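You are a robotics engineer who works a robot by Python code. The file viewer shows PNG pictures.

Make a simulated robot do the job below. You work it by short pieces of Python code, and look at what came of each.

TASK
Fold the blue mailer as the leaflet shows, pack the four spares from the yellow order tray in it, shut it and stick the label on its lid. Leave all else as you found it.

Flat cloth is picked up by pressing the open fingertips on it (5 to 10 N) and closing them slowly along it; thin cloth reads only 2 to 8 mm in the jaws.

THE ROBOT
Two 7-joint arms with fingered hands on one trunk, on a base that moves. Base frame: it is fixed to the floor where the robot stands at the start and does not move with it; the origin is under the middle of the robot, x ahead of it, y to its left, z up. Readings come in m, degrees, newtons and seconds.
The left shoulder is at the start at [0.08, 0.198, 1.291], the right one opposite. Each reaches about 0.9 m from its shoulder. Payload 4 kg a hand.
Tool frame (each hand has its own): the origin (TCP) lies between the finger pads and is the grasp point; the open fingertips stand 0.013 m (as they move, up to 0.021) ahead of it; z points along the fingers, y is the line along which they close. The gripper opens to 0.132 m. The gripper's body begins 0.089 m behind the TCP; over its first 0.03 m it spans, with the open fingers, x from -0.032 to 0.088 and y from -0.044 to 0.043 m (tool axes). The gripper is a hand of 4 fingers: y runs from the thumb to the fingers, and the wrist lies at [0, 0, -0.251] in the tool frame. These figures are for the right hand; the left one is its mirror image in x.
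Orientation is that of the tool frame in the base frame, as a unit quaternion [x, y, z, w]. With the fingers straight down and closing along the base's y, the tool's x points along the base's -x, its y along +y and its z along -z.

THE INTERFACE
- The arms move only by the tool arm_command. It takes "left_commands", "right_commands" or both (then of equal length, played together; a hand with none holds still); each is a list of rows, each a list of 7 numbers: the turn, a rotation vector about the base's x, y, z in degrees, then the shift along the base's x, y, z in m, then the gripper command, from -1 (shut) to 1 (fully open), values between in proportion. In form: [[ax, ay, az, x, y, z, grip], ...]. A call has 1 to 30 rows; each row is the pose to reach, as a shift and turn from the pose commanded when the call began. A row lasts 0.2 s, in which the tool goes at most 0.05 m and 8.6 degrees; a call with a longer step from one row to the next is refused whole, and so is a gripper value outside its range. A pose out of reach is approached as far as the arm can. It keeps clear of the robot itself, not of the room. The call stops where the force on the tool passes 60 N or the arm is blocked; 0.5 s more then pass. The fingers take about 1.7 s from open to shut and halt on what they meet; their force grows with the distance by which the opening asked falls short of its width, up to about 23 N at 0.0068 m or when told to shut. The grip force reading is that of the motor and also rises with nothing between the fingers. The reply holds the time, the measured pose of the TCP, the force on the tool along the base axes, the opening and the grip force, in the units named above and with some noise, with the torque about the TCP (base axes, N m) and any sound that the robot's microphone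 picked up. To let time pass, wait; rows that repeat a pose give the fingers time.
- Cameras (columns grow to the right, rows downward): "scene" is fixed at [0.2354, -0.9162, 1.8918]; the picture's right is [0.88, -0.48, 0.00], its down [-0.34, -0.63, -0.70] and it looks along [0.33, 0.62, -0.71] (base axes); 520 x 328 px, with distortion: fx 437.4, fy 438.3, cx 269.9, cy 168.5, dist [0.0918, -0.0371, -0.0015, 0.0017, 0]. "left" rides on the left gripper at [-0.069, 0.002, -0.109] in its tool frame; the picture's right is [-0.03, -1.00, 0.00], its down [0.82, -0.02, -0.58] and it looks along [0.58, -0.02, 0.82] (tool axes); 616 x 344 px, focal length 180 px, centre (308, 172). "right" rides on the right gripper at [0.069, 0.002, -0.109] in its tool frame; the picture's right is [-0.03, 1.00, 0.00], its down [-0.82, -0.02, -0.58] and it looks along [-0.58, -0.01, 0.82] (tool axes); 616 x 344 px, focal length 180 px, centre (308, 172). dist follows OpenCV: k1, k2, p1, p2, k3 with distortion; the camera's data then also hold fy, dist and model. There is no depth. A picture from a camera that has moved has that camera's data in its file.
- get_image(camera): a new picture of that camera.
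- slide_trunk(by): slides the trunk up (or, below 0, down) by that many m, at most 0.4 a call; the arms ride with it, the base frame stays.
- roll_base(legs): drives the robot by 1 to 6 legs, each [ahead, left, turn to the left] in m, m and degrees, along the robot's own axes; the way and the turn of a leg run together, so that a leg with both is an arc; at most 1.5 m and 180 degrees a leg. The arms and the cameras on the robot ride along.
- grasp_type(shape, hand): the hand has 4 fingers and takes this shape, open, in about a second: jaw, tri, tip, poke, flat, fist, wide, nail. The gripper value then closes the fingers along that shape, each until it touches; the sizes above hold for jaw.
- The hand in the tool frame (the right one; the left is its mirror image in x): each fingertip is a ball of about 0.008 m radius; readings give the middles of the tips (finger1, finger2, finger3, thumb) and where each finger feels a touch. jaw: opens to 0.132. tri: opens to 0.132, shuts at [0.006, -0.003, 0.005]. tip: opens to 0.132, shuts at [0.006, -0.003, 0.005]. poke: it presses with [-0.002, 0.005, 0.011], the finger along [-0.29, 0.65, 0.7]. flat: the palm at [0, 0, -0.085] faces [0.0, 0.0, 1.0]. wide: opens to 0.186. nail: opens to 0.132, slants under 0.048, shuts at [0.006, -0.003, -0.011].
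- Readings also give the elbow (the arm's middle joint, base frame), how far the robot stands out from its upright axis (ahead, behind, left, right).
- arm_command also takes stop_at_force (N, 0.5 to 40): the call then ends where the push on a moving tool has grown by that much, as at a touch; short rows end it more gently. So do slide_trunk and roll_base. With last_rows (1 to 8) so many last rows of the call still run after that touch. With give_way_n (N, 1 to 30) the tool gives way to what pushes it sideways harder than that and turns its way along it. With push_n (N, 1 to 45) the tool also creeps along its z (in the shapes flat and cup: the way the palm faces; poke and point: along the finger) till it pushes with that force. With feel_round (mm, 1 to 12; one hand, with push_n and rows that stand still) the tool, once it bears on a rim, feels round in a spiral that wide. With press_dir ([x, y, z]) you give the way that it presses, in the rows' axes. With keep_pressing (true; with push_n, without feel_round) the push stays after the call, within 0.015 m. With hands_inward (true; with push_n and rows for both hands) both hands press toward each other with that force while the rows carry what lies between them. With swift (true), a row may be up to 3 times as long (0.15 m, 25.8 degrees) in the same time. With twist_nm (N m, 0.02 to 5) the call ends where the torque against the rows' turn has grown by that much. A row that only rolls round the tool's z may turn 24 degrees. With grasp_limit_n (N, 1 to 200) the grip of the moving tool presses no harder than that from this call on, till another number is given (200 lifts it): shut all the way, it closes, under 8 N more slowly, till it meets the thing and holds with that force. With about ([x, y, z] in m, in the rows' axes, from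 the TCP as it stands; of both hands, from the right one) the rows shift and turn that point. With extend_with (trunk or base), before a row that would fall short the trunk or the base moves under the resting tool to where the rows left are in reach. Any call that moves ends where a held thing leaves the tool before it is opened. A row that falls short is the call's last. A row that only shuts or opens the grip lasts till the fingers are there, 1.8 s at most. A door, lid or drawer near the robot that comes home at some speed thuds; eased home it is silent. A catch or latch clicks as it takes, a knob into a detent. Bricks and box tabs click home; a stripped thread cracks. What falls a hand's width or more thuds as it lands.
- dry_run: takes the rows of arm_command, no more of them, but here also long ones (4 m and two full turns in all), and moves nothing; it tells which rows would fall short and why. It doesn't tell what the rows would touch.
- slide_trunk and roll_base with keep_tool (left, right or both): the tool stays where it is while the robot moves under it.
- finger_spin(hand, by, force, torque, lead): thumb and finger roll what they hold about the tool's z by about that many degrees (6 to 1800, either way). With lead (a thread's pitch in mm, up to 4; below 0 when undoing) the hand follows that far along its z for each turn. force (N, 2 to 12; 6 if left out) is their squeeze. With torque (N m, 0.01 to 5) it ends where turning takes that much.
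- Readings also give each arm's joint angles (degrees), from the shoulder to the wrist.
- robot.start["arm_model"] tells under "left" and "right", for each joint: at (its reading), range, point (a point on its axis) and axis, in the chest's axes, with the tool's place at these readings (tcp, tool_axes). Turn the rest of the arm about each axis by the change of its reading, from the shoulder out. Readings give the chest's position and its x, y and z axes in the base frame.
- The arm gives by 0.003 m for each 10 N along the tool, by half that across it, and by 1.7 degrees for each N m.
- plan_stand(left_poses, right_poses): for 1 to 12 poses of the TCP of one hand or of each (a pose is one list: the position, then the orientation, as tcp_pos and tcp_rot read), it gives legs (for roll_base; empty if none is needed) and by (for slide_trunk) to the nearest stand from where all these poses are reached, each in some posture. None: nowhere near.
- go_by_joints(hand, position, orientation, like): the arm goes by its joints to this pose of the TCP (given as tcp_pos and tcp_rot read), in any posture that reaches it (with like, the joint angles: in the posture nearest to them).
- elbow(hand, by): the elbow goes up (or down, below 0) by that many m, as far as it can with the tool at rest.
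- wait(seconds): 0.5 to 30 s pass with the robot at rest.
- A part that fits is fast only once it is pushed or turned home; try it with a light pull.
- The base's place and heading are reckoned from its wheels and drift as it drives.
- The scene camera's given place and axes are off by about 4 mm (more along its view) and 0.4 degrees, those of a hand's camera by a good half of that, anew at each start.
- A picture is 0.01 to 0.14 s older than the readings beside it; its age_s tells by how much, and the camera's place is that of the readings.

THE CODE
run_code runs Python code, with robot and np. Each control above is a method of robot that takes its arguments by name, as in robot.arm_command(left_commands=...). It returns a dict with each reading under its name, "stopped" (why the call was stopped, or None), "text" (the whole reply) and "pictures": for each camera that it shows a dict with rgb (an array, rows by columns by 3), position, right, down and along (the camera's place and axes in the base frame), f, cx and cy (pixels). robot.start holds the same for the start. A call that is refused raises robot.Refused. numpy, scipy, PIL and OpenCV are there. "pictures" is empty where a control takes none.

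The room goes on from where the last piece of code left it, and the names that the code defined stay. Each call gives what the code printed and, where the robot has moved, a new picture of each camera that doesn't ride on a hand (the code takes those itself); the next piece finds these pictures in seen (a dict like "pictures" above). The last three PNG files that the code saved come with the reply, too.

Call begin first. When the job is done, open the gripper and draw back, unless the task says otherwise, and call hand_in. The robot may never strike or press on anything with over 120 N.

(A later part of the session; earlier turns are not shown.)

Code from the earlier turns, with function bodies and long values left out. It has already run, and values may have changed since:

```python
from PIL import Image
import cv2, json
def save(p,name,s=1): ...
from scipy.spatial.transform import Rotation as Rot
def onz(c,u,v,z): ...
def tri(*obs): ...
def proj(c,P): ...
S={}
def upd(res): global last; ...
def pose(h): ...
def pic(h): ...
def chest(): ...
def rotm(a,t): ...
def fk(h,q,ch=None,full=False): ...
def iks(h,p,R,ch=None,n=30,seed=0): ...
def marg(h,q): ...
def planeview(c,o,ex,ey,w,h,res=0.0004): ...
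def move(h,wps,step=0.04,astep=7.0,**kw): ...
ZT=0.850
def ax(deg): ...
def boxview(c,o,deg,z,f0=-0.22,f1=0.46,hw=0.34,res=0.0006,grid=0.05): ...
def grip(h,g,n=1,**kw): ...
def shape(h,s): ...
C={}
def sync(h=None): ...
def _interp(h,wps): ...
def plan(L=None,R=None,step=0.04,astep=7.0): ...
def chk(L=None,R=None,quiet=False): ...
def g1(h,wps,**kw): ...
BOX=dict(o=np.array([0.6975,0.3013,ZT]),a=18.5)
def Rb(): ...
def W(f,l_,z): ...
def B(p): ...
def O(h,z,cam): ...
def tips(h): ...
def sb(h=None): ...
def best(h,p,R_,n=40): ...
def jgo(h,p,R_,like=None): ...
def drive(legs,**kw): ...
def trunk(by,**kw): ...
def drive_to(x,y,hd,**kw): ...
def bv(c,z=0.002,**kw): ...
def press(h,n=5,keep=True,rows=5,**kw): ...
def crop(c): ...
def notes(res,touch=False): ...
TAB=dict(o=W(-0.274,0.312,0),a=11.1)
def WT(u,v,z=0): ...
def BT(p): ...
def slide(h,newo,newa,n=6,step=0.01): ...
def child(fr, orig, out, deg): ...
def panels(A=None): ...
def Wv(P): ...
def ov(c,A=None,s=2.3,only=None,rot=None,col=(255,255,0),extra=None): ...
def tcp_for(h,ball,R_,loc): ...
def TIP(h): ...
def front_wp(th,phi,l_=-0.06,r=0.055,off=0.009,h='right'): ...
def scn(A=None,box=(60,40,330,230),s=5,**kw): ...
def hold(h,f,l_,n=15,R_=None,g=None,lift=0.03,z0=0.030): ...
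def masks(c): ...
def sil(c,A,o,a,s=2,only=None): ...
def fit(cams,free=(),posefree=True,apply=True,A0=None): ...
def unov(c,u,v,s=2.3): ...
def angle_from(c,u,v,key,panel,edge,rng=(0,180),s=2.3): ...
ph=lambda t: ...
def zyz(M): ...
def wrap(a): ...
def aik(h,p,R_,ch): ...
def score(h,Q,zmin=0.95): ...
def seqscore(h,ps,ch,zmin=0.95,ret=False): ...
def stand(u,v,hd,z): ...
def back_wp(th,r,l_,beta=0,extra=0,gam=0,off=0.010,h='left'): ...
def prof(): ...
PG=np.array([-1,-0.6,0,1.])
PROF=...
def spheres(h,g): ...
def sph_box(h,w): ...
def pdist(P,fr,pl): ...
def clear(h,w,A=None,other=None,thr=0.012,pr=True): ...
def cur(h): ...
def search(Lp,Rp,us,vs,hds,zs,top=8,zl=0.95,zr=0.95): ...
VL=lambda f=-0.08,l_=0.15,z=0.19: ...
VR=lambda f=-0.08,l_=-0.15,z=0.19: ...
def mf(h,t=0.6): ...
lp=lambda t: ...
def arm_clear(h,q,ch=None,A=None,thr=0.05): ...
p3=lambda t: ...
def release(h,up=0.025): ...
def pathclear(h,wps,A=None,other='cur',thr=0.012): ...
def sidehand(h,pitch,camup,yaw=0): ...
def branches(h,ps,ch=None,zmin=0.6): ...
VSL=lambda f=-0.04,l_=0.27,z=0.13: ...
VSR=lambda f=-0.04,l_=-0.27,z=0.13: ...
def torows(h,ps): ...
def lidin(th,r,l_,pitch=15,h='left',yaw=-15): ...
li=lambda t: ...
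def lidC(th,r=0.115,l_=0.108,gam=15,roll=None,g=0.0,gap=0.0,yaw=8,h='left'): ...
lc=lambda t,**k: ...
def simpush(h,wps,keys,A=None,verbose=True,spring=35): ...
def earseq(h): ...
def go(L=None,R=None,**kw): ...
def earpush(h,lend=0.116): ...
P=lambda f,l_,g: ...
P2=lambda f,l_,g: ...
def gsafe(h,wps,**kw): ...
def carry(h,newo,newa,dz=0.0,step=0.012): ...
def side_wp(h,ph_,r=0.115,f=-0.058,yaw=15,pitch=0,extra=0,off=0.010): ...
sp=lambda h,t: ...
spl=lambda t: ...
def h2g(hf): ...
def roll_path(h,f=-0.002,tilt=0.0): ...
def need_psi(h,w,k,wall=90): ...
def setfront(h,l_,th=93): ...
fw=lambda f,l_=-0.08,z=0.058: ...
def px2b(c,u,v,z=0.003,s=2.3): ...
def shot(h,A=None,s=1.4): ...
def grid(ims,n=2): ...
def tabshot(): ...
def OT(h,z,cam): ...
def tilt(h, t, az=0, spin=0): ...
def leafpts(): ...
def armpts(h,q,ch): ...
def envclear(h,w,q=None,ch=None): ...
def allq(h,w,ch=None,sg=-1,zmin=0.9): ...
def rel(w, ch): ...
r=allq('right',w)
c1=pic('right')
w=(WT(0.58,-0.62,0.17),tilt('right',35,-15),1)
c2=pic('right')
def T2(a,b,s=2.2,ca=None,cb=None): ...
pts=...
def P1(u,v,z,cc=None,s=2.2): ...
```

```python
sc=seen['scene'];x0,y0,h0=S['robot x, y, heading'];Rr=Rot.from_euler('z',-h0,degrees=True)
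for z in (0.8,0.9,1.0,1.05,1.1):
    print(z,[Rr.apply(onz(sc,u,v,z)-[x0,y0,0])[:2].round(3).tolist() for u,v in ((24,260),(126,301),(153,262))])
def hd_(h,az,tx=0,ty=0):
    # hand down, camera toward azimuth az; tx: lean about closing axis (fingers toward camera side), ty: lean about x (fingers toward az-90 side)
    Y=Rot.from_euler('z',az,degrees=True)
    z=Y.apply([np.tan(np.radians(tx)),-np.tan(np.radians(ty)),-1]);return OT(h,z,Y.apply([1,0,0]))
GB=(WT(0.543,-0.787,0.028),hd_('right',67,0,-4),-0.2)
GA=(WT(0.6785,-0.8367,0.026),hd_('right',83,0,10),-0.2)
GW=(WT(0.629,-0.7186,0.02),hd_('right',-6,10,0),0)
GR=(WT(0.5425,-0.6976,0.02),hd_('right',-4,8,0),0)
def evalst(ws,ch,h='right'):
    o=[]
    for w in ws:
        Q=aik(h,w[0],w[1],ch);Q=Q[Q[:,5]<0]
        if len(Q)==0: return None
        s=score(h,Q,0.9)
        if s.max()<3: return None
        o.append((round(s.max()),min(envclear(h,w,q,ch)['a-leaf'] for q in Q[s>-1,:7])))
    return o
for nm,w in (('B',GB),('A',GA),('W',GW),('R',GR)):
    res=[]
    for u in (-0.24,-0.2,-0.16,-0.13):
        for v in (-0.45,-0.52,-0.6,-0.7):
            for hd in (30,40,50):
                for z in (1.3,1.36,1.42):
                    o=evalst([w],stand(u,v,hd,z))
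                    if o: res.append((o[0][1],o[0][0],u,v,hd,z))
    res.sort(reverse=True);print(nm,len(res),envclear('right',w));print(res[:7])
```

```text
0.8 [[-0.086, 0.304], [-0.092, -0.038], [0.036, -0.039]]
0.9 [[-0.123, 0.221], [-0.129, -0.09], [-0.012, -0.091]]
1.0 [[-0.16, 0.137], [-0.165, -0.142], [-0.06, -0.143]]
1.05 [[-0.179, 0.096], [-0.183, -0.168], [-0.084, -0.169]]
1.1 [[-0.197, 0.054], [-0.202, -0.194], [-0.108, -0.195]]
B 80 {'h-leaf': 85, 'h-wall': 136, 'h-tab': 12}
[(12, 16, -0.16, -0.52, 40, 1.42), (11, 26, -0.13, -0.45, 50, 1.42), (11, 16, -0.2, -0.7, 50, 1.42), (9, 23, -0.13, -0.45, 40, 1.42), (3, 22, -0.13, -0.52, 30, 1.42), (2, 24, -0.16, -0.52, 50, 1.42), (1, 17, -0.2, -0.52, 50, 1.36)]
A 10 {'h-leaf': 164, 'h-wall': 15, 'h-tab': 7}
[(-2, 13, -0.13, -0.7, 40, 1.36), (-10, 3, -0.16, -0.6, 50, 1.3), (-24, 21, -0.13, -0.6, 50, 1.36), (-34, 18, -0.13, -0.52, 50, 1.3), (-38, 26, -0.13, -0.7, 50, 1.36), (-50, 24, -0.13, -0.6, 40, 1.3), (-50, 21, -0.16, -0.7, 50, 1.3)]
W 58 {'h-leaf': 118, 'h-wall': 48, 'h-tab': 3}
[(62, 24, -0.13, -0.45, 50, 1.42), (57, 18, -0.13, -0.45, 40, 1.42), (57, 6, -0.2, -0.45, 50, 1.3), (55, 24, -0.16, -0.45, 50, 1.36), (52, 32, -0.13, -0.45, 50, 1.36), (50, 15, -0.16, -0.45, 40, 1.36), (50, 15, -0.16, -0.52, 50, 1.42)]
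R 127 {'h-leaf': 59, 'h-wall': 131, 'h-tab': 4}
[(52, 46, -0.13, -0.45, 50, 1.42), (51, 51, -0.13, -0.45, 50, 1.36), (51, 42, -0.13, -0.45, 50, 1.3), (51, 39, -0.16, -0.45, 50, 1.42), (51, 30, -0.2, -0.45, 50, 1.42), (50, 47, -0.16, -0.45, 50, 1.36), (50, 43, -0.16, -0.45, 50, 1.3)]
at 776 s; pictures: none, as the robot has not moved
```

```python
GA=(WT(0.6785,-0.8367,0.026),hd_('right',83,3,10),-0.2)
GB=(WT(0.543,-0.787,0.028),hd_('right',67,-5,-3),-0.2)
PL=[(W(-0.018,0.048,0.026),hd_('right',91.7,0,0),0),(W(-0.018,-0.048,0.026),hd_('right',91.7,0,0),0),(W(0.043,0.035,0.02),hd_('right',1.7,10,0),0)]
res=[]
for u in (-0.15,-0.12,-0.10):
    for v in (-0.5,-0.55,-0.6,-0.65,-0.72):
        for hd in (35,42,50):
            row=[]
            for w in (GA,GB):
                b=(-99,0,0)
                for z in (1.33,1.36,1.39,1.42):
                    o=evalst([w],stand(u,v,hd,z))
                    if o and o[0][1]>b[0]: b=(o[0][1],o[0][0],z)
                row.append(b)
            pl=[ (lambda o: o and o[0][0])(evalst([w],stand(u,v,hd,1.40))) for w in PL]
            res.append((min(r[0] for r in row),u,v,hd,row,pl))
res.sort(key=lambda r:-r[0])
for r in res[:12]: print(r)
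```

```text
(-7, -0.1, -0.5, 50, [(-7, 15, 1.36), (4, 38, 1.42)], [43, 35, 18])
(-10, -0.12, -0.55, 50, [(-9, 15, 1.36), (-10, 39, 1.42)], [46, 40, 16])
(-11, -0.1, -0.55, 50, [(-9, 19, 1.39), (-11, 43, 1.42)], [46, 40, 18])
(-13, -0.12, -0.72, 35, [(5, 6, 1.36), (-13, 32, 1.42)], [None, 27, None])
(-18, -0.15, -0.72, 50, [(-10, 15, 1.36), (-18, 33, 1.42)], [None, 38, None])
(-18, -0.1, -0.55, 42, [(5, 13, 1.39), (-18, 39, 1.42)], [46, 42, 16])
(-20, -0.1, -0.55, 35, [(-10, 15, 1.36), (-20, 37, 1.42)], [47, 43, 13])
(-23, -0.12, -0.72, 42, [(-3, 16, 1.39), (-23, 34, 1.42)], [None, 36, None])
(-23, -0.1, -0.72, 35, [(-10, 20, 1.39), (-23, 34, 1.42)], [None, 28, None])
(-24, -0.12, -0.55, 42, [(-24, 17, 1.33), (-13, 35, 1.42)], [46, 43, 13])
(-24, -0.12, -0.6, 50, [(-3, 17, 1.39), (-24, 39, 1.42)], [47, 43, 15])
(-25, -0.12, -0.6, 35, [(-25, 17, 1.33), (-18, 32, 1.42)], [35, 46, 8])
at 776 s; pictures: none, as the robot has not moved
```

```python
for nm,w,z in (('A',GA,1.39),('A',GA,1.37),('B',GB,1.42)):
    ch=stand(-0.10,-0.53,46,z);Q=aik('right',w[0],w[1],ch);Q=Q[Q[:,5]<0];s=score('right',Q,0.9)
    print(nm,z)
    for q,ss in zip(Q[s>-1],s[s>-1]): print('  ',q[:7].round().astype(int),round(ss),envclear('right',w,q[:7],ch)['a-leaf'],arm_clear('right',q[:7],ch,thr=0.1))
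print(S['right_joint angles'],S['right_elbow'],fk('right',S['right_joint angles'],None,True)[2].round(3))
save(seen['scene']['rgb'][20:180,130:380],'z.png',5)
```

```text
A 1.39
A 1.37
   [ 54  57  12   3  26 -74   6] 1 20 {}
   [ 54  55  13   7  27 -77   7] 5 12 {}
   [ 54  53  12  11  28 -79   8] 9 5 {}
   [ 54  52  10  15  29 -82   9] 13 -2 {}
   [ 54  52   7  21  30 -84  10] 19 -9 {}
   [ 54  53   1  28  31 -87  11] 16 -16 {}
B 1.42
   [ 49  15  56   5  24 -96  38] 3 19 {}
   [ 49  14  53  10  25 -98  39] 8 15 {}
   [  49   14   50   16   27 -101   40] 14 12 {}
   [  49   14   47   21   28 -104   41] 19 9 {}
   [  49   14   43   27   29 -106   43] 25 5 {}
   [  49   15   38   33   31 -109   44] 31 1 {}
   [  49   17   32   40   32 -112   45] 38 -2 {}
   [  49   19   25   47   34 -115   46] 40 -5 {}
   [  49   23   15   55   35 -118   48] 30 -7 {}
   [  49   31   -3   67   37 -121   49] 12 -9 {}
[11.6, 22.3, 51.2, 22.6, 2.4, -78.6, 148.0] [0.6163, -0.1234, 1.2266] [[ 0.409 -0.235  1.498]
 [ 0.409 -0.235  1.398]
 [ 0.465 -0.205  1.242]
 [ 0.615 -0.123  1.229]
 [ 0.704 -0.074  1.203]
 [ 0.885  0.024  1.225]
 [ 0.925  0.022  1.168]]
at 776 s; pictures: z.png
```

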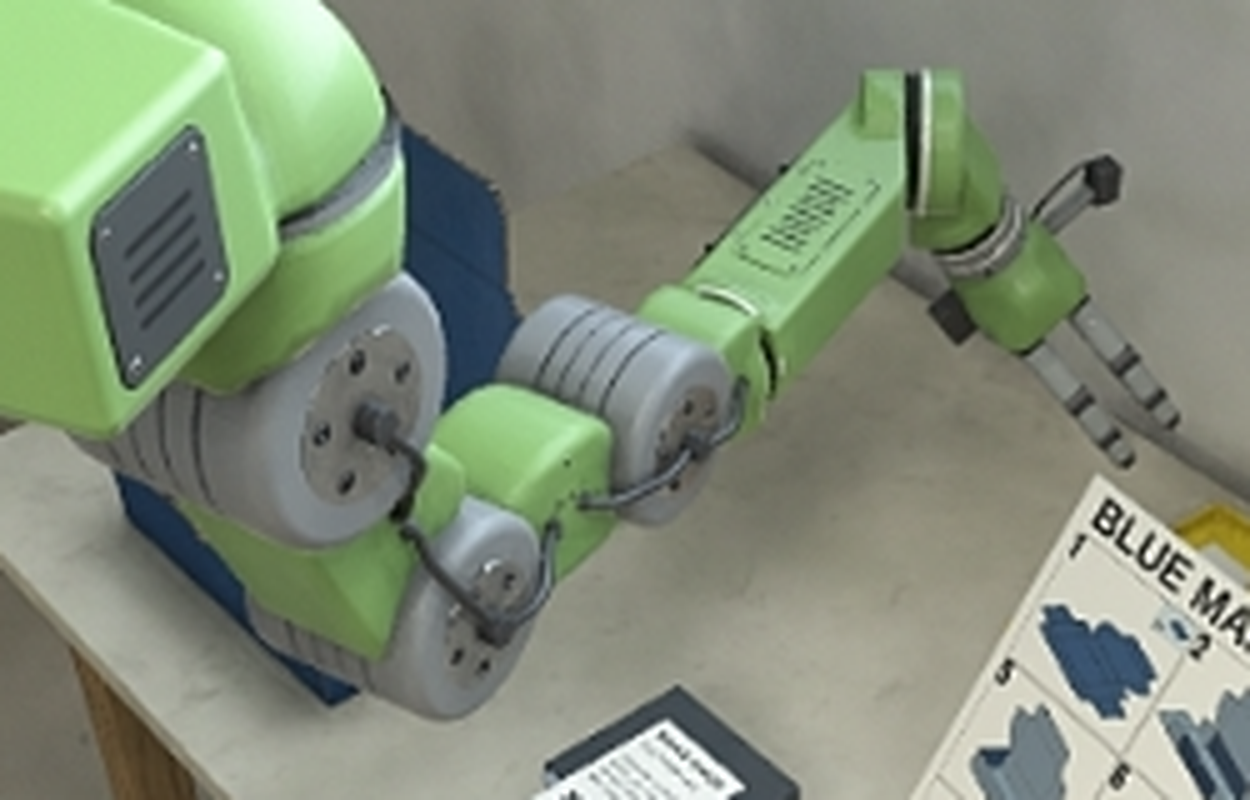

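```python
def lowpair(h,ball,R_):
    # TCP so that the camera-side finger pair's ball middle is at ball
    return np.array(ball)-R_.apply([0.018 if h=='right' else -0.018,0,0.005])
def midtips(ball,R_): return np.array(ball)-R_.apply([0,0,0.005])
RA=hd_('right',84,-30,8);GA=(lowpair('right',WT(0.677,-0.846,0.023),RA),RA,-0.2)
RB=hd_('right',67,-10,-4);GB=(midtips(WT(0.543,-0.787,0.022),RB),RB,-0.2)
RW=hd_('right',-6,10,0);GW=(midtips(WT(0.629,-0.7186,0.016),RW),RW,-0.15)
RR=hd_('right',-4,10,0);GR=(midtips(WT(0.5425,-0.72,0.016),RR),RR,-0.15)
a0=BOX['a']-TAB['a']
R1=hd_('right',90+a0,-30,8);PA=(lowpair('right',W(-0.018,-0.05,0.023),R1),R1,-0.2)
R2=hd_('right',90+a0,-10,-4);PB=(midtips(W(-0.018,0.048,0.022),R2),R2,-0.2)
R3=hd_('right',a0,10,0);PW=(midtips(W(0.043,0.035,0.016),R3),R3,-0.15);PR=(midtips(W(0.043,-0.035,0.016),R3),R3,-0.15)
for st in ((-0.13,-0.50,46),(-0.15,-0.52,46),(-0.12,-0.52,40)):
  for z in (1.33,1.37,1.41):
    ch=stand(*st,z);print(st,z,[(n,evalst([w],ch)) for n,w in (('A',GA),('B',GB),('W',GW),('R',GR),('pA',PA),('pB',PB),('pW',PW),('pR',PR))])
for n,w in (('A',GA),('B',GB),('W',GW),('R',GR)): print(n,envclear('right',w))
for n,w in (('pA',PA),('pB',PB),('pW',PW),('pR',PR)): print(n,clear('right',w,thr=0.025))
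```

```text
(-0.13, -0.5, 46) 1.33 [('A', None), ('B', [(34, 4)]), ('W', [(39, 25)]), ('R', [(48, 23)]), ('pA', [(4, 307)]), ('pB', [(24, 307)]), ('pW', [(22, 276)]), ('pR', [(19, 242)])]
(-0.13, -0.5, 46) 1.37 [('A', None), ('B', [(36, 10)]), ('W', [(34, 32)]), ('R', [(51, 23)]), ('pA', [(15, 322)]), ('pB', [(32, 322)]), ('pW', [(16, 285)]), ('pR', [(15, 257)])]
(-0.13, -0.5, 46) 1.41 [('A', None), ('B', [(31, 16)]), ('W', [(27, 39)]), ('R', [(47, 23)]), ('pA', [(23, 332)]), ('pB', [(38, 333)]), ('pW', [(11, 299)]), ('pR', [(8, 274)])]
(-0.15, -0.52, 46) 1.33 [('A', None), ('B', [(37, -1)]), ('W', [(34, 21)]), ('R', [(49, 20)]), ('pA', [(9, 318)]), ('pB', [(28, 318)]), ('pW', [(21, 286)]), ('pR', [(19, 253)])]
(-0.15, -0.52, 46) 1.37 [('A', None), ('B', [(29, 4)]), ('W', [(31, 28)]), ('R', [(51, 20)]), ('pA', [(16, 332)]), ('pB', [(32, 332)]), ('pW', [(14, 295)]), ('pR', [(11, 264)])]
(-0.15, -0.52, 46) 1.41 [('A', None), ('B', [(24, 16)]), ('W', [(22, 39)]), ('R', [(46, 20)]), ('pA', [(24, 342)]), ('pB', [(38, 344)]), ('pW', [(8, 311)]), ('pR', [(6, 282)])]
(-0.12, -0.52, 40) 1.33 [('A', None), ('B', [(33, -8)]), ('W', [(41, 12)]), ('R', [(47, 18)]), ('pA', [(9, 299)]), ('pB', [(28, 301)]), ('pW', [(22, 274)]), ('pR', [(20, 237)])]
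(-0.12, -0.52, 40) 1.37 [('A', None), ('B', [(37, -1)]), ('W', [(34, 19)]), ('R', [(50, 18)]), ('pA', [(15, 315)]), ('pB', [(32, 321)]), ('pW', [(16, 283)]), ('pR', [(15, 252)])]
(-0.12, -0.52, 40) 1.41 [('A', None), ('B', [(30, 4)]), ('W', [(29, 27)]), ('R', [(47, 18)]), ('pA', [(23, 329)]), ('pB', [(38, 337)]), ('pW', [(11, 298)]), ('pR', [(10, 265)])]
A {'h-leaf': 183, 'h-wall': 13, 'h-tab': 10}
B {'h-leaf': 101, 'h-wall': 119, 'h-tab': 8}
W {'h-leaf': 117, 'h-wall': 49, 'h-tab': 4}
R {'h-leaf': 38, 'h-wall': 136, 'h-tab': 4}
pA {'floor': (7, 'fing'), 'F': (-4, 'fing'), 'table': (10, 'fing')}
pB {'floor': (6, 'fing'), 'F': (8, 'fing'), 'table': (8, 'fing')}
pW {'floor': (2, 'fing'), 'Bk': (15, 'fing'), 'pL': (22, 'fing'), 'iL': (22, 'fing'), 'lid': (-17, 'cam'), 'table': (4, 'fing')}
pR {'floor': (2, 'fing'), 'Bk': (15, 'fing'), 'pR': (22, 'fing'), 'iR': (22, 'fing'), 'lid': (-17, 'cam'), 'table': (4, 'fing')}
at 776 s; pictures: none, as the robot has not moved
```

```python
print('far edge',P1(300,235,0),P1(1290,210,0),P1(1318,440,0))
cl=pic('left');print('near edge',[P1(u,v,0,cl,1.4) for u,v in ((432,212),(700,218),(850,222))])
print('box',[P1(u,v,0.076,cl,1.4) for u,v in ((547,139),(740,138))],[BT(W(-0.088,l_,0.076)).round(4) for l_ in (0.127,-0.127)])
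RW=hd_('right',174,-10,0);GW=(midtips(WT(0.629,-0.7186,0.016),RW),RW,-0.15)
RR=hd_('right',176,-10,0);GR=(midtips(WT(0.5425,-0.72,0.016),RR),RR,-0.15)
R3=hd_('right',180+a0,-10,0);PW=(midtips(W(0.043,0.035,0.016),R3),R3,-0.15);PR=(midtips(W(0.043,-0.035,0.016),R3),R3,-0.15)
for st in ((-0.10,-0.50,50),(-0.10,-0.54,50),(-0.11,-0.56,50)):
  for z in (1.33,1.36,1.41):
    ch=stand(*st,z);print(st,z,[(n,evalst([w],ch)) for n,w in (('A',GA),('B',GB),('W',GW),('R',GR),('pA',PA),('pB',PB),('pW',PW),('pR',PR))])
for n,w in (('W',GW),('R',GR)): print(n,envclear('right',w))
for n,w in (('pW',PW),('pR',PR)): print(n,clear('right',w,thr=0.025))
```

```text
far edge [ 0.7424 -0.4156  0.    ] [ 0.7415 -1.2885  0.    ] [ 0.5433 -1.2934  0.    ]
near edge [array([-0.0008,  0.003 ,  0.    ]), array([ 0.0004, -0.4339,  0.    ]), array([ 0.    , -0.6858,  0.    ])]
box [array([ 0.0858, -0.1487,  0.076 ]), array([ 0.0958, -0.4162,  0.076 ])] [array([ 0.0902, -0.1517,  0.076 ]), array([ 0.0979, -0.4055,  0.076 ])]
(-0.1, -0.5, 50) 1.33 [('A', [(24, 23)]), ('B', [(35, 7)]), ('W', [(47, 30)]), ('R', [(44, 26)]), ('pA', None), ('pB', [(20, 279)]), ('pW', [(33, 256)]), ('pR', [(30, 219)])]
(-0.1, -0.5, 50) 1.36 [('A', [(19, 27)]), ('B', [(38, 11)]), ('W', [(43, 32)]), ('R', [(49, 26)]), ('pA', [(8, 290)]), ('pB', [(28, 294)]), ('pW', [(38, 262)]), ('pR', [(36, 229)])]
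(-0.1, -0.5, 50) 1.41 [('A', None), ('B', [(37, 17)]), ('W', [(39, 40)]), ('R', [(53, 26)]), ('pA', [(21, 310)]), ('pB', [(38, 312)]), ('pW', [(48, 275)]), ('pR', [(42, 249)])]
(-0.1, -0.54, 50) 1.33 [('A', [(27, 8)]), ('B', [(34, -9)]), ('W', [(49, 14)]), ('R', [(43, 20)]), ('pA', [(6, 264)]), ('pB', [(27, 269)]), ('pW', [(34, 252)]), ('pR', [(32, 211)])]
(-0.1, -0.54, 50) 1.36 [('A', [(23, 11)]), ('B', [(37, -5)]), ('W', [(45, 18)]), ('R', [(49, 20)]), ('pA', [(13, 279)]), ('pB', [(32, 284)]), ('pW', [(41, 259)]), ('pR', [(38, 220)])]
(-0.1, -0.54, 50) 1.41 [('A', None), ('B', [(42, 5)]), ('W', [(38, 27)]), ('R', [(52, 20)]), ('pA', [(21, 303)]), ('pB', [(39, 310)]), ('pW', [(50, 273)]), ('pR', [(46, 239)])]
(-0.11, -0.56, 50) 1.33 [('A', [(24, 0)]), ('B', [(33, -16)]), ('W', [(46, 7)]), ('R', [(43, 17)]), ('pA', [(7, 269)]), ('pB', [(28, 274)]), ('pW', [(38, 257)]), ('pR', [(32, 216)])]
(-0.11, -0.56, 50) 1.36 [('A', [(19, 7)]), ('B', [(36, -9)]), ('W', [(43, 10)]), ('R', [(49, 17)]), ('pA', [(12, 284)]), ('pB', [(32, 289)]), ('pW', [(44, 265)]), ('pR', [(38, 226)])]
(-0.11, -0.56, 50) 1.41 [('A', None), ('B', [(40, -2)]), ('W', [(39, 19)]), ('R', [(52, 17)]), ('pA', [(21, 308)]), ('pB', [(39, 316)]), ('pW', [(53, 280)]), ('pR', [(48, 242)])]
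W {'h-leaf': 117, 'h-wall': 91, 'h-tab': 4}
R {'h-leaf': 38, 'h-wall': 179, 'h-tab': 4}
pW {'floor': (2, 'fing'), 'Bk': (15, 'fing'), 'pL': (22, 'fing'), 'iL': (22, 'fing'), 'table': (4, 'fing')}
pR {'floor': (2, 'fing'), 'Bk': (15, 'fing'), 'pR': (22, 'fing'), 'iR': (22, 'fing'), 'table': (4, 'fing')}
at 776 s; pictures: none, as the robot has not moved
```

```python
g1('right',[(WT(0.58,-0.72,0.17),hd_('right',67,-10,10),1)])
p=WT(-0.10,-0.50);drive_to(p[0],p[1],50,keep_tool='right')
def st(h='right'):
    p,R_=pose(h);q=S[h+'_joint angles'];print(h,'T',BT(p).round(4),'F',np.round(S[h+'_force'],1),'w',S[h+'_grip_width'],'gf',S[h+'_gripper_force'],'J',np.round(q).astype(int),envclear(h,cur(h),q,chest()),arm_clear(h,q),'chest',S['chest position'][2])
st()
```

```text
DRY 5 ['right hand would fall short: row 5 (row 5: the arm is stretched; short by 0.006 m and 5.0 degrees; the last pose is in reach with the trunk moved by -0.05 m; with extend_with the robot looks for a place from which the rows are in reach)']
Traceback (most recent call last):
  File "code18", line 55, in g1
    def g1(h,wps,**kw): return go(**{('L' if h=='left' else 'R'):wps},**kw)
                               ~~^^^^^^^^^^^^^^^^^^^^^^^^^^^^^^^^^^^^^^^^^^
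  File "code72", line 4, in go
    res=_go1(L,R,**kw)
  File "code37", line 46, in go
    return _go0(L,R,**kw)
  File "code18", line 40, in go
    if check and not chk(L,R,True): raise RuntimeError('not in reach')
                                    ^^^^^^^^^^^^^^^^^^^^^^^^^^^^^^^^^^
RuntimeError: not in reach
at 776 s; pictures: scene
```

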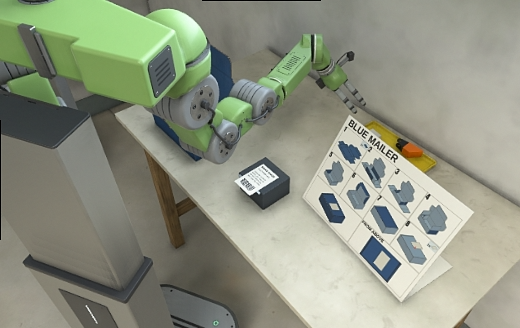

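```python
g1('right',[(WT(0.56,-0.72,0.17),hd_('right',67,-10,15),1)])
p=WT(-0.10,-0.50);drive_to(p[0],p[1],50,keep_tool='right')
def st(h='right'):
    p,R_=pose(h);q=S[h+'_joint angles'];print(h,'T',BT(p).round(4),'F',np.round(S[h+'_force'],1),'w',S[h+'_grip_width'],'gf',S[h+'_gripper_force'],'J',np.round(q).astype(int),envclear(h,cur(h),q,chest()),arm_clear(h,q),'chest',S['chest position'][2])
st()
save(grid([shot('left'),shot('right')],1),'h.png')
```

```text
base [0.3381, 0.0019, 50.3]
right T [ 0.5627 -0.7193  0.1696] F [ 0.3  0.5 -0.5] w 0.1307 gf 0.0 J [  46  -14   88   30   23 -112   52] {'h-leaf': 97, 'h-wall': 105, 'h-tab': 134, 'a-leaf': 121, 'a-wall': 175} {} chest 1.3964
at 785 s; pictures: scene, h.png
```

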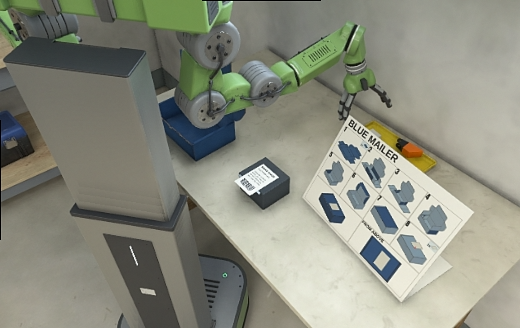

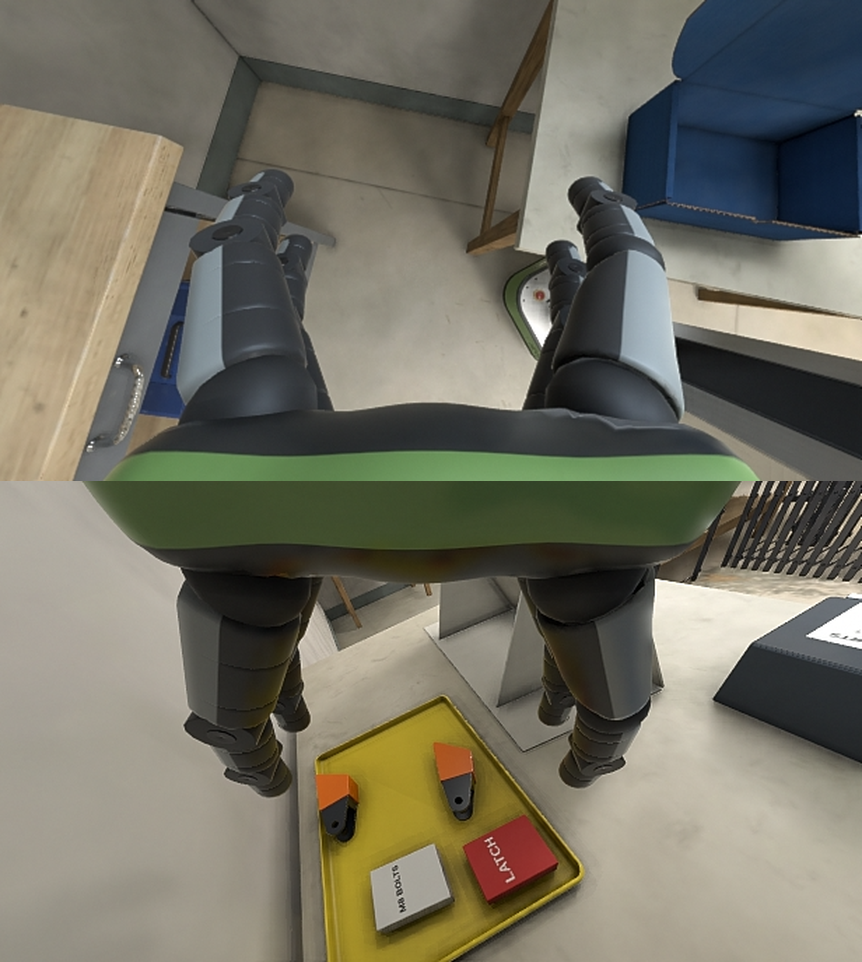

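```python
trunk(0.02,keep_tool='right')
def up(w,dz,g=None): return (w[0]+np.array([0,0,dz]),w[1],w[2] if g is None else g)
def tips(w,h='right'):
    y=np.interp(w[2],PG,PROF[:,6]);return np.array([w[0]+w[1].apply([x,sy*y,0.005]) for x in(-0.018,0.018) for sy in(1,-1)])
def ovl(c,polys=[],balls=[],s=2.2,rot=None):
    im=np.array(Image.fromarray(c['rgb']).resize((int(c['rgb'].shape[1]*s),int(c['rgb'].shape[0]*s)),Image.LANCZOS))
    for pl in polys:
        uv=(proj(c,np.array(pl))+.5)*s-.5;cv2.polylines(im,[np.round(uv*8).astype(np.int32)],True,(0,255,255),1,cv2.LINE_AA,3)
    for b in balls:
        uv=(proj(c,b)[0]+.5)*s-.5;r=0.008*c['f']*s/((b-c['position'])@c['along']);cv2.circle(im,tuple(np.round(uv).astype(int)),int(r),(255,0,255),1,cv2.LINE_AA)
    if rot is None: rot=(c['down'][2]>0)
    return np.ascontiguousarray(np.rot90(im,2)) if rot else im
OB=[WT(u,v,0.032) for u,v in ((0.5582,-0.7479),(0.5642,-0.7629),(0.5606,-0.7872),(0.5449,-0.8407),(0.5138,-0.804),(0.5281,-0.7786),(0.5471,-0.7532))]
OA=[WT(u,v,0.032) for u,v in ((0.6831,-0.7965),(0.696,-0.832),(0.6962,-0.8869),(0.6558,-0.8601),(0.662,-0.8334))]
OW=[WT(u,v,0.025) for u,v in ((0.6627,-0.7),(0.659,-0.7438),(0.5955,-0.7376),(0.5993,-0.693))]
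OR=[WT(u,v,0.025) for u,v in ((0.5759,-0.6779),(0.5729,-0.7215),(0.5094,-0.717),(0.5117,-0.6739))]
OTr=[WT(u,v,0.016) for u,v in ((0.7095,-0.6663),(0.7035,-0.942),(0.4915,-0.935),(0.4975,-0.659))]
g1('right',[up(GB,0.12),up(GB,0.05)]);st()
c3=pic('right');save(ovl(c3,[OA,OB,OW,OR,OTr],tips(GB)),'a.png')
```

```text
right T [ 0.5444 -0.7879  0.08  ] F [0.  0.8 0.1] w 0.0575 gf 0.0 J [  56   13   60   14   27 -112   42] {'h-leaf': 96, 'h-wall': 118, 'h-tab': 61, 'a-leaf': 52, 'a-wall': 130} {} chest 1.4064
at 788 s; pictures: scene, a.png
```

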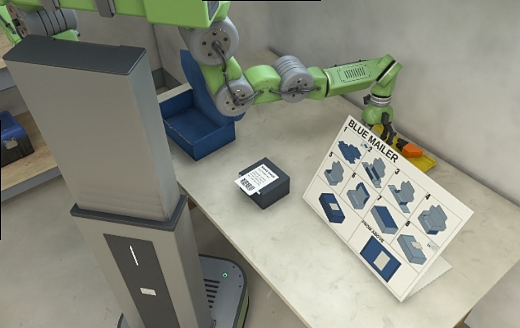

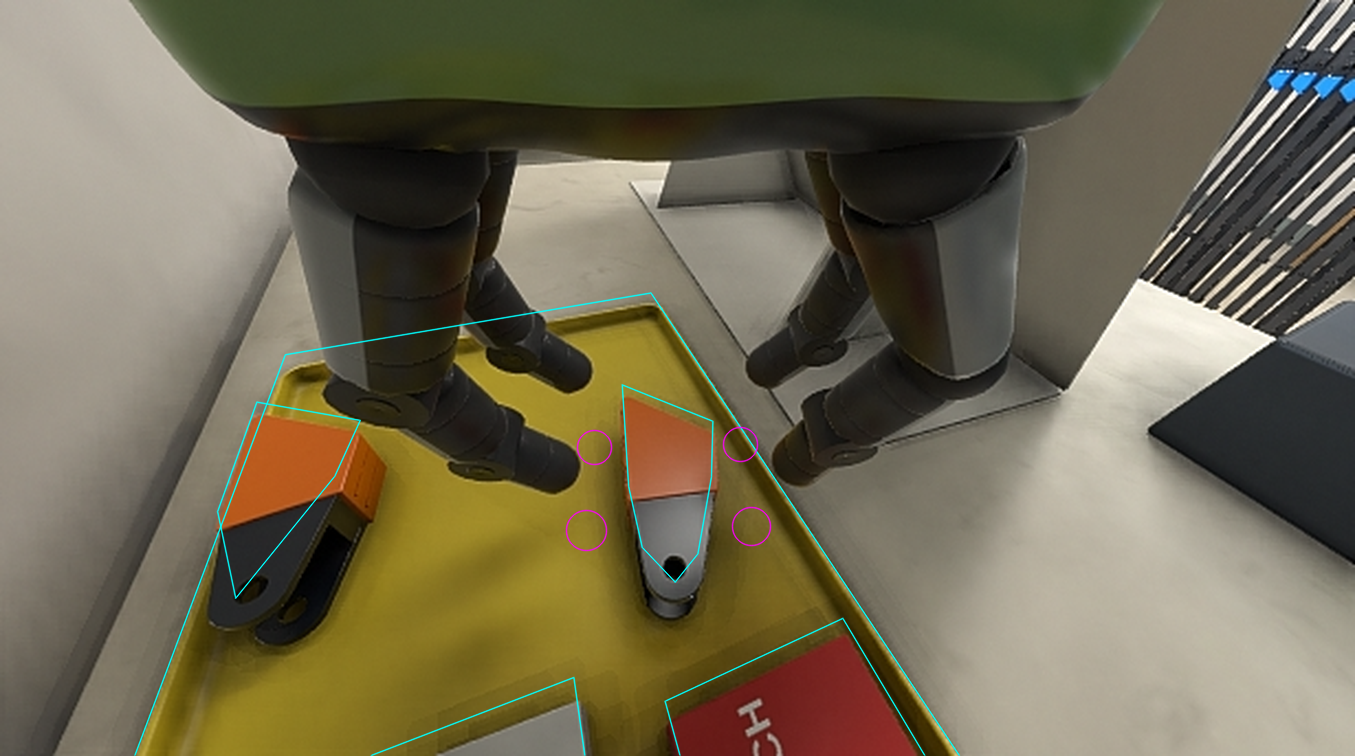

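```python
dT=lambda u,v,z=0: WT(u,v,z)-WT(0,0,0)
GB2=(GB[0]+dT(0.003,0.005),GB[1],-0.24)
g1('right',[up(GB2,0.02)]);st()
g1('right',[GB2],step=0.004,stop_at_force=3);st()
c4=pic('right')
grip('right',-1,grasp_limit_n=14);st();print(last.get('right_touch'))
save(grid([ovl(c4,s=1.5),ovl(pic('right'),s=1.5)],1),'a.png')
```

```text
right T [ 0.5482 -0.7822  0.0484] F [0.2 1.1 0.1] w 0.0504 gf 0.1 J [  56   15   55   14   25 -108   41] {'h-leaf': 109, 'h-wall': 115, 'h-tab': 30, 'a-leaf': 39, 'a-wall': 126} {} chest 1.4007
right T [ 0.547  -0.7793  0.0282] F [ 0.8  0.  -0.7] w 0.0505 gf 0.1 J [  55   16   51   16   24 -106   41] {'h-leaf': 105, 'h-wall': 116, 'h-tab': 10, 'a-leaf': 30, 'a-wall': 125} {} chest 1.3938
right T [ 0.5471 -0.7795  0.0284] F [0.5 0.3 0.2] w 0.0206 gf 12.8 J [  55   16   51   16   24 -106   41] {'h-leaf': 105, 'h-wall': 116, 'h-tab': 12, 'a-leaf': 30, 'a-wall': 125} {} chest 1.3938
[[0.0189, 0.0167, 0.0054], [-0.0184, 0.0204, 0.0065], None, [0.0154, -0.0098, -0.0008]]
at 792 s; pictures: scene, a.png
```

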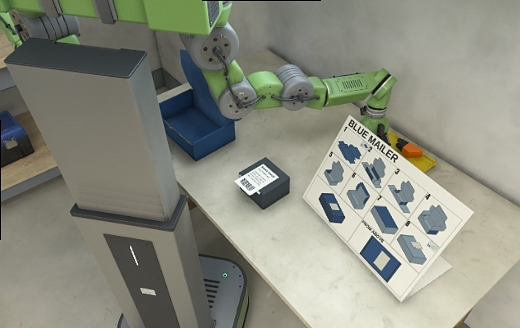

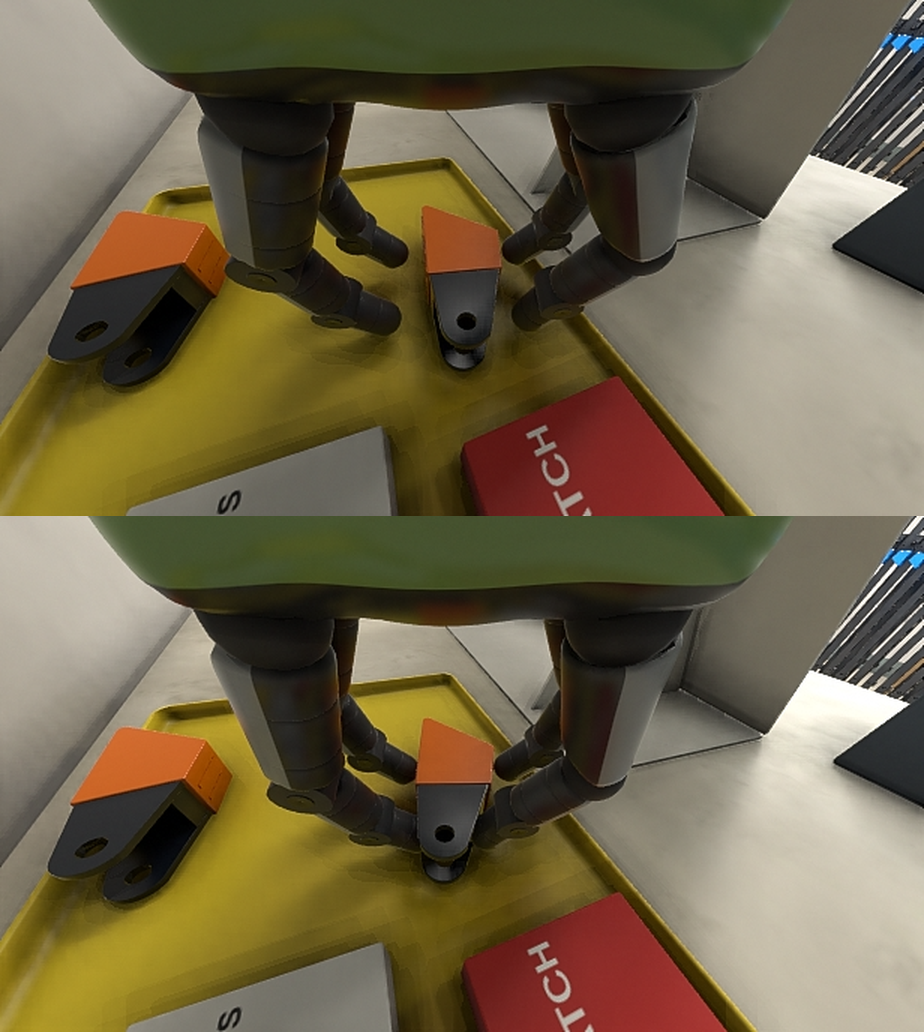

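```python
w=cur('right');w=(C['right'][0],C['right'][1],-1)
g1('right',[up(w,0.02)],step=0.006);g1('right',[up(w,0.10)],step=0.02);st();print(last.get('right_touch'),S['right_fingertips'],mf('right'))
save(ovl(pic('right'),s=1.8),'a.png')
```

```text
right T [ 0.5475 -0.7805  0.1289] F [ 0.  -0.4 -0.8] w 0.0218 gf 14.1 J [  55   12   70   13   33 -123   48] {'h-leaf': 91, 'h-wall': 116, 'h-tab': 112, 'a-leaf': 72, 'a-wall': 126} {} chest 1.3938
[[0.0196, 0.0142, 0.0002], [-0.0189, 0.0184, 0.0051], [-0.019, -0.0192, 0.003], [0.0173, -0.0102, -0.005]] [[0.0183, 0.0141, 0.0028], [-0.0178, 0.0241, 0.004], [-0.0174, -0.0255, 0.0039], [0.0189, -0.011, 0.0039]] [-0.3  0.  -0.2]
at 795 s; pictures: scene, a.png
```

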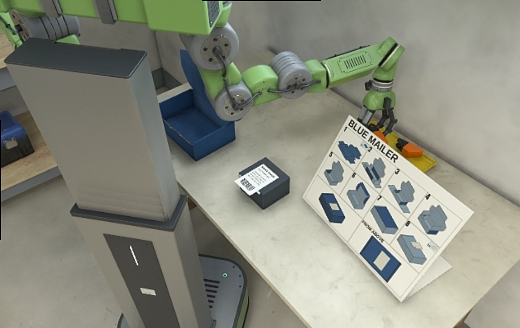

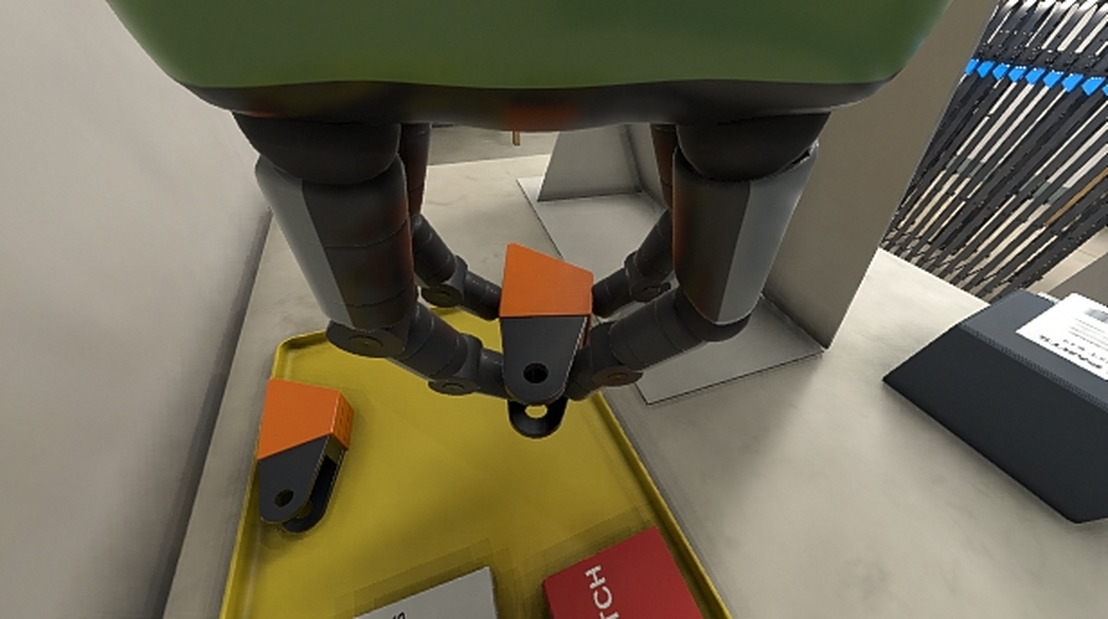

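```python
Rt=C['right'][1]
g1('right',[(WT(0.49,-0.66,0.14),Rt)],step=0.025);st()
p=WT(-0.42,-0.42);drive_to(p[0],p[1],50);st()
PB=(midtips(W(-0.016,-0.045,0.022),R2),R2,-1)
print(pathclear('right',[up(PB,0.11)],thr=0.03))
g1('right',[(WT(0.15,-0.56,0.14),R2),up(PB,0.11)],step=0.025);st()
c=pic('right');save(grid([ov(c,s=1.5),ov(pic('left'),s=1.5)],1),'a.png')
```

```text
right T [ 0.4893 -0.6589  0.1406] F [-0.5  0.1 -0.2] w 0.0212 gf 14.4 J [  42  -15   96   15   38 -129   65] {'h-leaf': 112, 'h-wall': 174, 'h-tab': 124, 'a-leaf': 128, 'a-wall': 185} {} chest 1.3932
base [0.0072, 0.0285, 49.9]
right T [ 0.1734 -0.5761  0.1403] F [ 0.2  0.2 -0.2] w 0.0207 gf 14.3 J [  42  -15   96   15   38 -130   65] {'h-leaf': 208, 'h-wall': 489, 'h-tab': 123, 'a-leaf': 266, 'a-wall': 499} {} chest 1.3933
{}
right T [ 0.1661 -0.3197  0.1368] F [ 0.5  0.3 -0.1] w 0.0205 gf 14.5 J [   9    0   84   12   40 -130   74] {'h-leaf': 438, 'h-wall': 513, 'h-tab': 120, 'a-leaf': 488, 'a-wall': 524} {} chest 1.3931
at 803 s; pictures: scene, a.png
```

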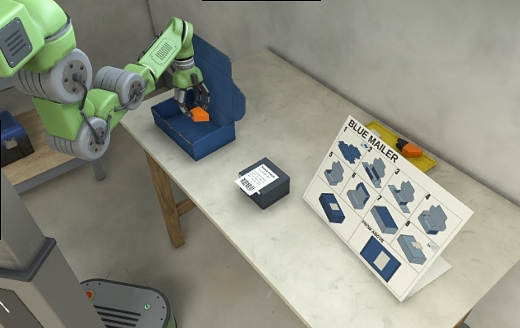

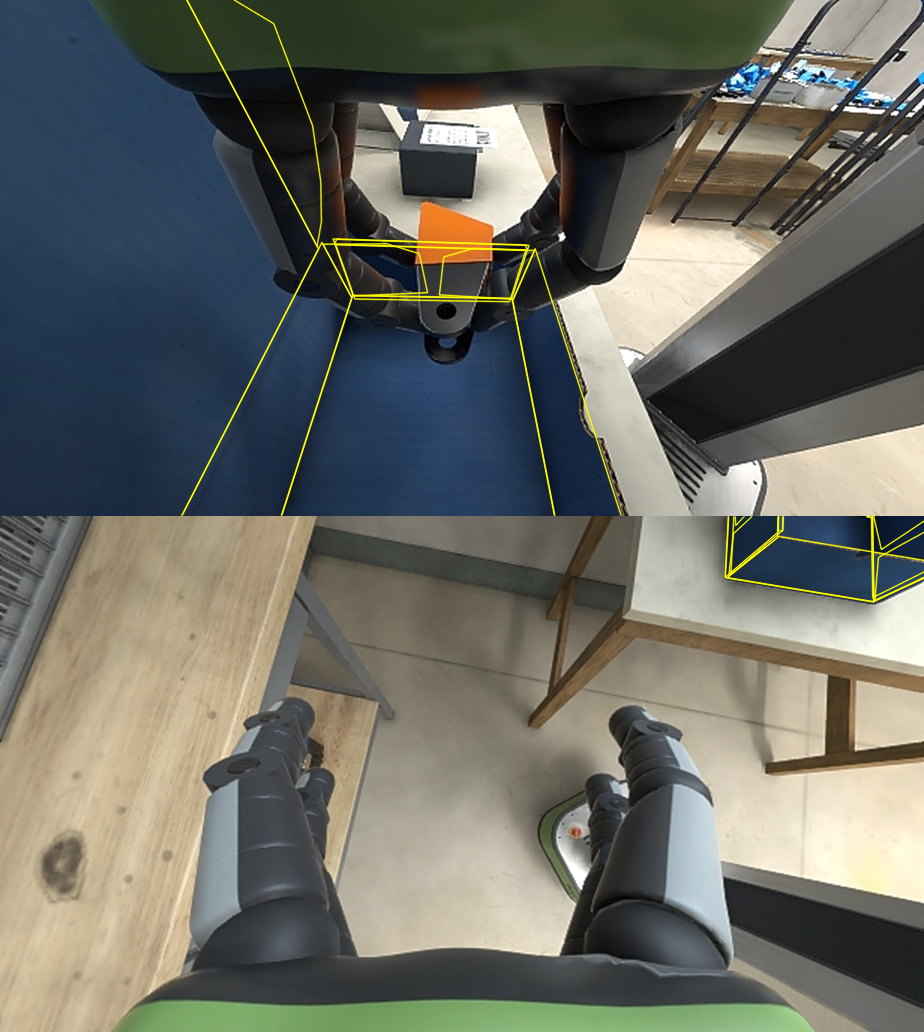

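```python
PB=(midtips(W(-0.016,0.052,0.021),R2),R2,-1)
print(clear('right',(PB[0],PB[1],-0.24),thr=0.02))
g1('right',[up(PB,0.11),up(PB,0.015)],step=0.02);st()
gsafe('right',[up(PB,-0.004)],step=0.003,stop_at_force=2);st()
sync('right');grip('right',-0.24,grasp_limit_n=200);st()
w=cur('right');g1('right',[up(w,0.02)],step=0.008);g1('right',[up(w,0.11)],step=0.025);st()
save(ov(pic('right'),s=1.8,only=['floor']),'a.png')
```

```text
{'floor': (5, 'fing'), 'F': (10, 'fing'), 'table': (7, 'fing')}
right T [ 0.1625 -0.2251  0.0413] F [0.6 0.5 0.1] w 0.0205 gf 14.2 J [   0   21   51   10   30 -111   73] {'h-leaf': 514, 'h-wall': 517, 'h-tab': 24, 'a-leaf': 525, 'a-wall': 526} {} chest 1.3931
  >> stopped in row 7 (right hand): the force on the tool changed by as much as was asked; the commanded pose now lies on the row's line, as far along as the tool got
right T [ 0.1631 -0.222   0.0265] F [-0.9 -0.1 -0.2] w 0.0206 gf 13.7 J [   0   24   46   10   29 -108   72] {'h-leaf': 516, 'h-wall': 517, 'h-tab': 10, 'a-leaf': 523, 'a-wall': 526} {} chest 1.3931
right T [ 0.1614 -0.2223  0.027 ] F [ 0.2  0.  -0.7] w 0.0512 gf 0.0 J [   0   23   47   10   29 -108   72] {'h-leaf': 512, 'h-wall': 518, 'h-tab': 8, 'a-leaf': 523, 'a-wall': 527} {} chest 1.3931
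right T [ 0.1608 -0.2243  0.1364] F [-0.8  0.2  1. ] w 0.0498 gf 0.0 J [   0   17   68    8   40 -128   82] {'h-leaf': 524, 'h-wall': 519, 'h-tab': 118, 'a-leaf': 545, 'a-wall': 529} {} chest 1.3939
at 813 s; pictures: scene, a.png
```

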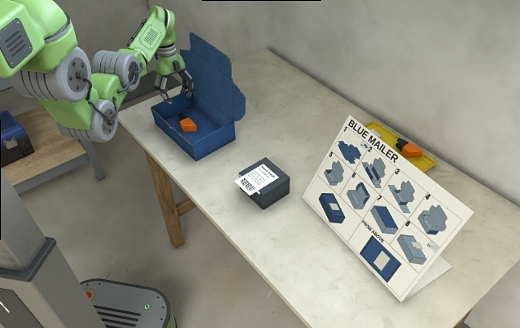

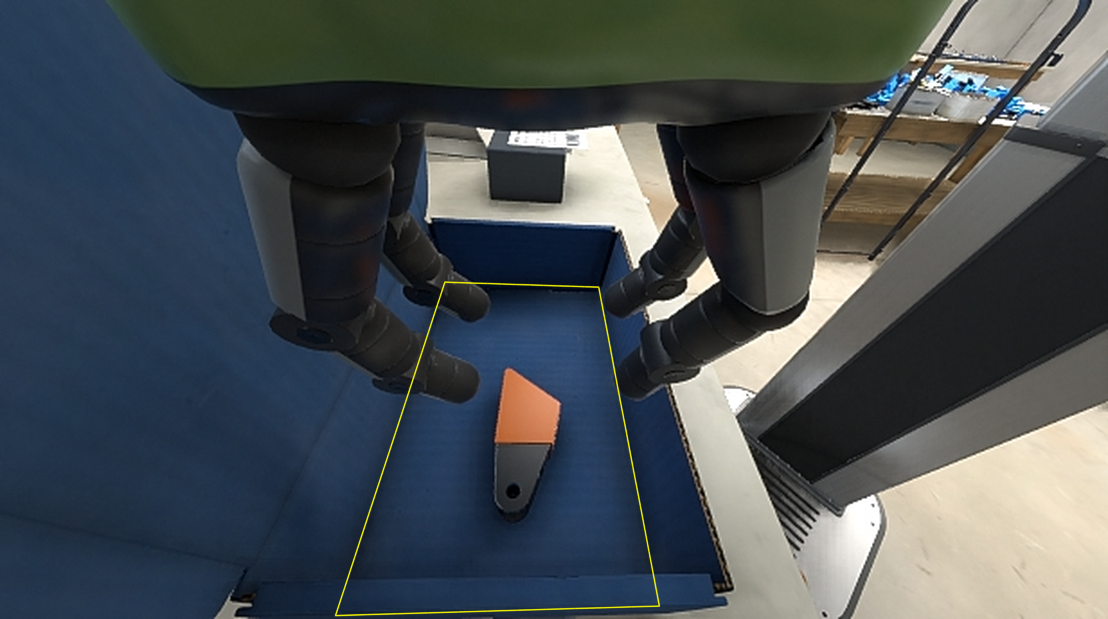

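```python
def to_tray(Rt):
    g1('right',[(WT(0.15,-0.54,0.14),Rt),(WT(0.18,-0.58,0.14),Rt)],step=0.035)
    p=WT(-0.10,-0.50);drive_to(p[0],p[1],50);st()
def to_box(Rt):
    g1('right',[(WT(0.50,-0.66,0.14),Rt)],step=0.025)
    p=WT(-0.42,-0.42);drive_to(p[0],p[1],50);st()
to_tray(R2)
GA=(lowpair('right',WT(0.677,-0.842,0.023),RA),RA,-0.2)
g1('right',[(WT(0.60,-0.76,0.12),RA)]);st()
trunk(-0.04,keep_tool='right')
g1('right',[(GA[0]+dT(-0.005,0.005,0.045),RA,-0.2)],step=0.02);st()
c3=pic('right');save(ovl(c3,[OA,OW,OR,OTr],tips(GA)),'a.png')
```

```text
base [0.3412, -0.0033, 49.9]
right T [ 0.4972 -0.6709  0.142 ] F [ 0.7  1.1 -1.5] w 0.0498 gf 0.0 J [  42  -17   89   29   37 -131   41] {'h-leaf': 90, 'h-wall': 183, 'h-tab': 123, 'a-leaf': 124, 'a-wall': 191} {} chest 1.3938
right T [ 0.6057 -0.7634  0.1195] F [0.4 0.6 0.1] w 0.0501 gf 0.0 J [  42    7   61   26    4 -107   38] {'h-leaf': 139, 'h-wall': 82, 'h-tab': 93, 'a-leaf': 97, 'a-wall': 113} {} chest 1.3923
right T [ 0.6667 -0.8502  0.0809] F [ 0.4 -0.4  0.2] w 0.0515 gf 0.1 J [ 50  36  34  18  -1 -94  28] {'h-leaf': 182, 'h-wall': 20, 'h-tab': 55, 'a-leaf': 38, 'a-wall': 49} {} chest 1.3547
at 824 s; pictures: scene, a.png
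```

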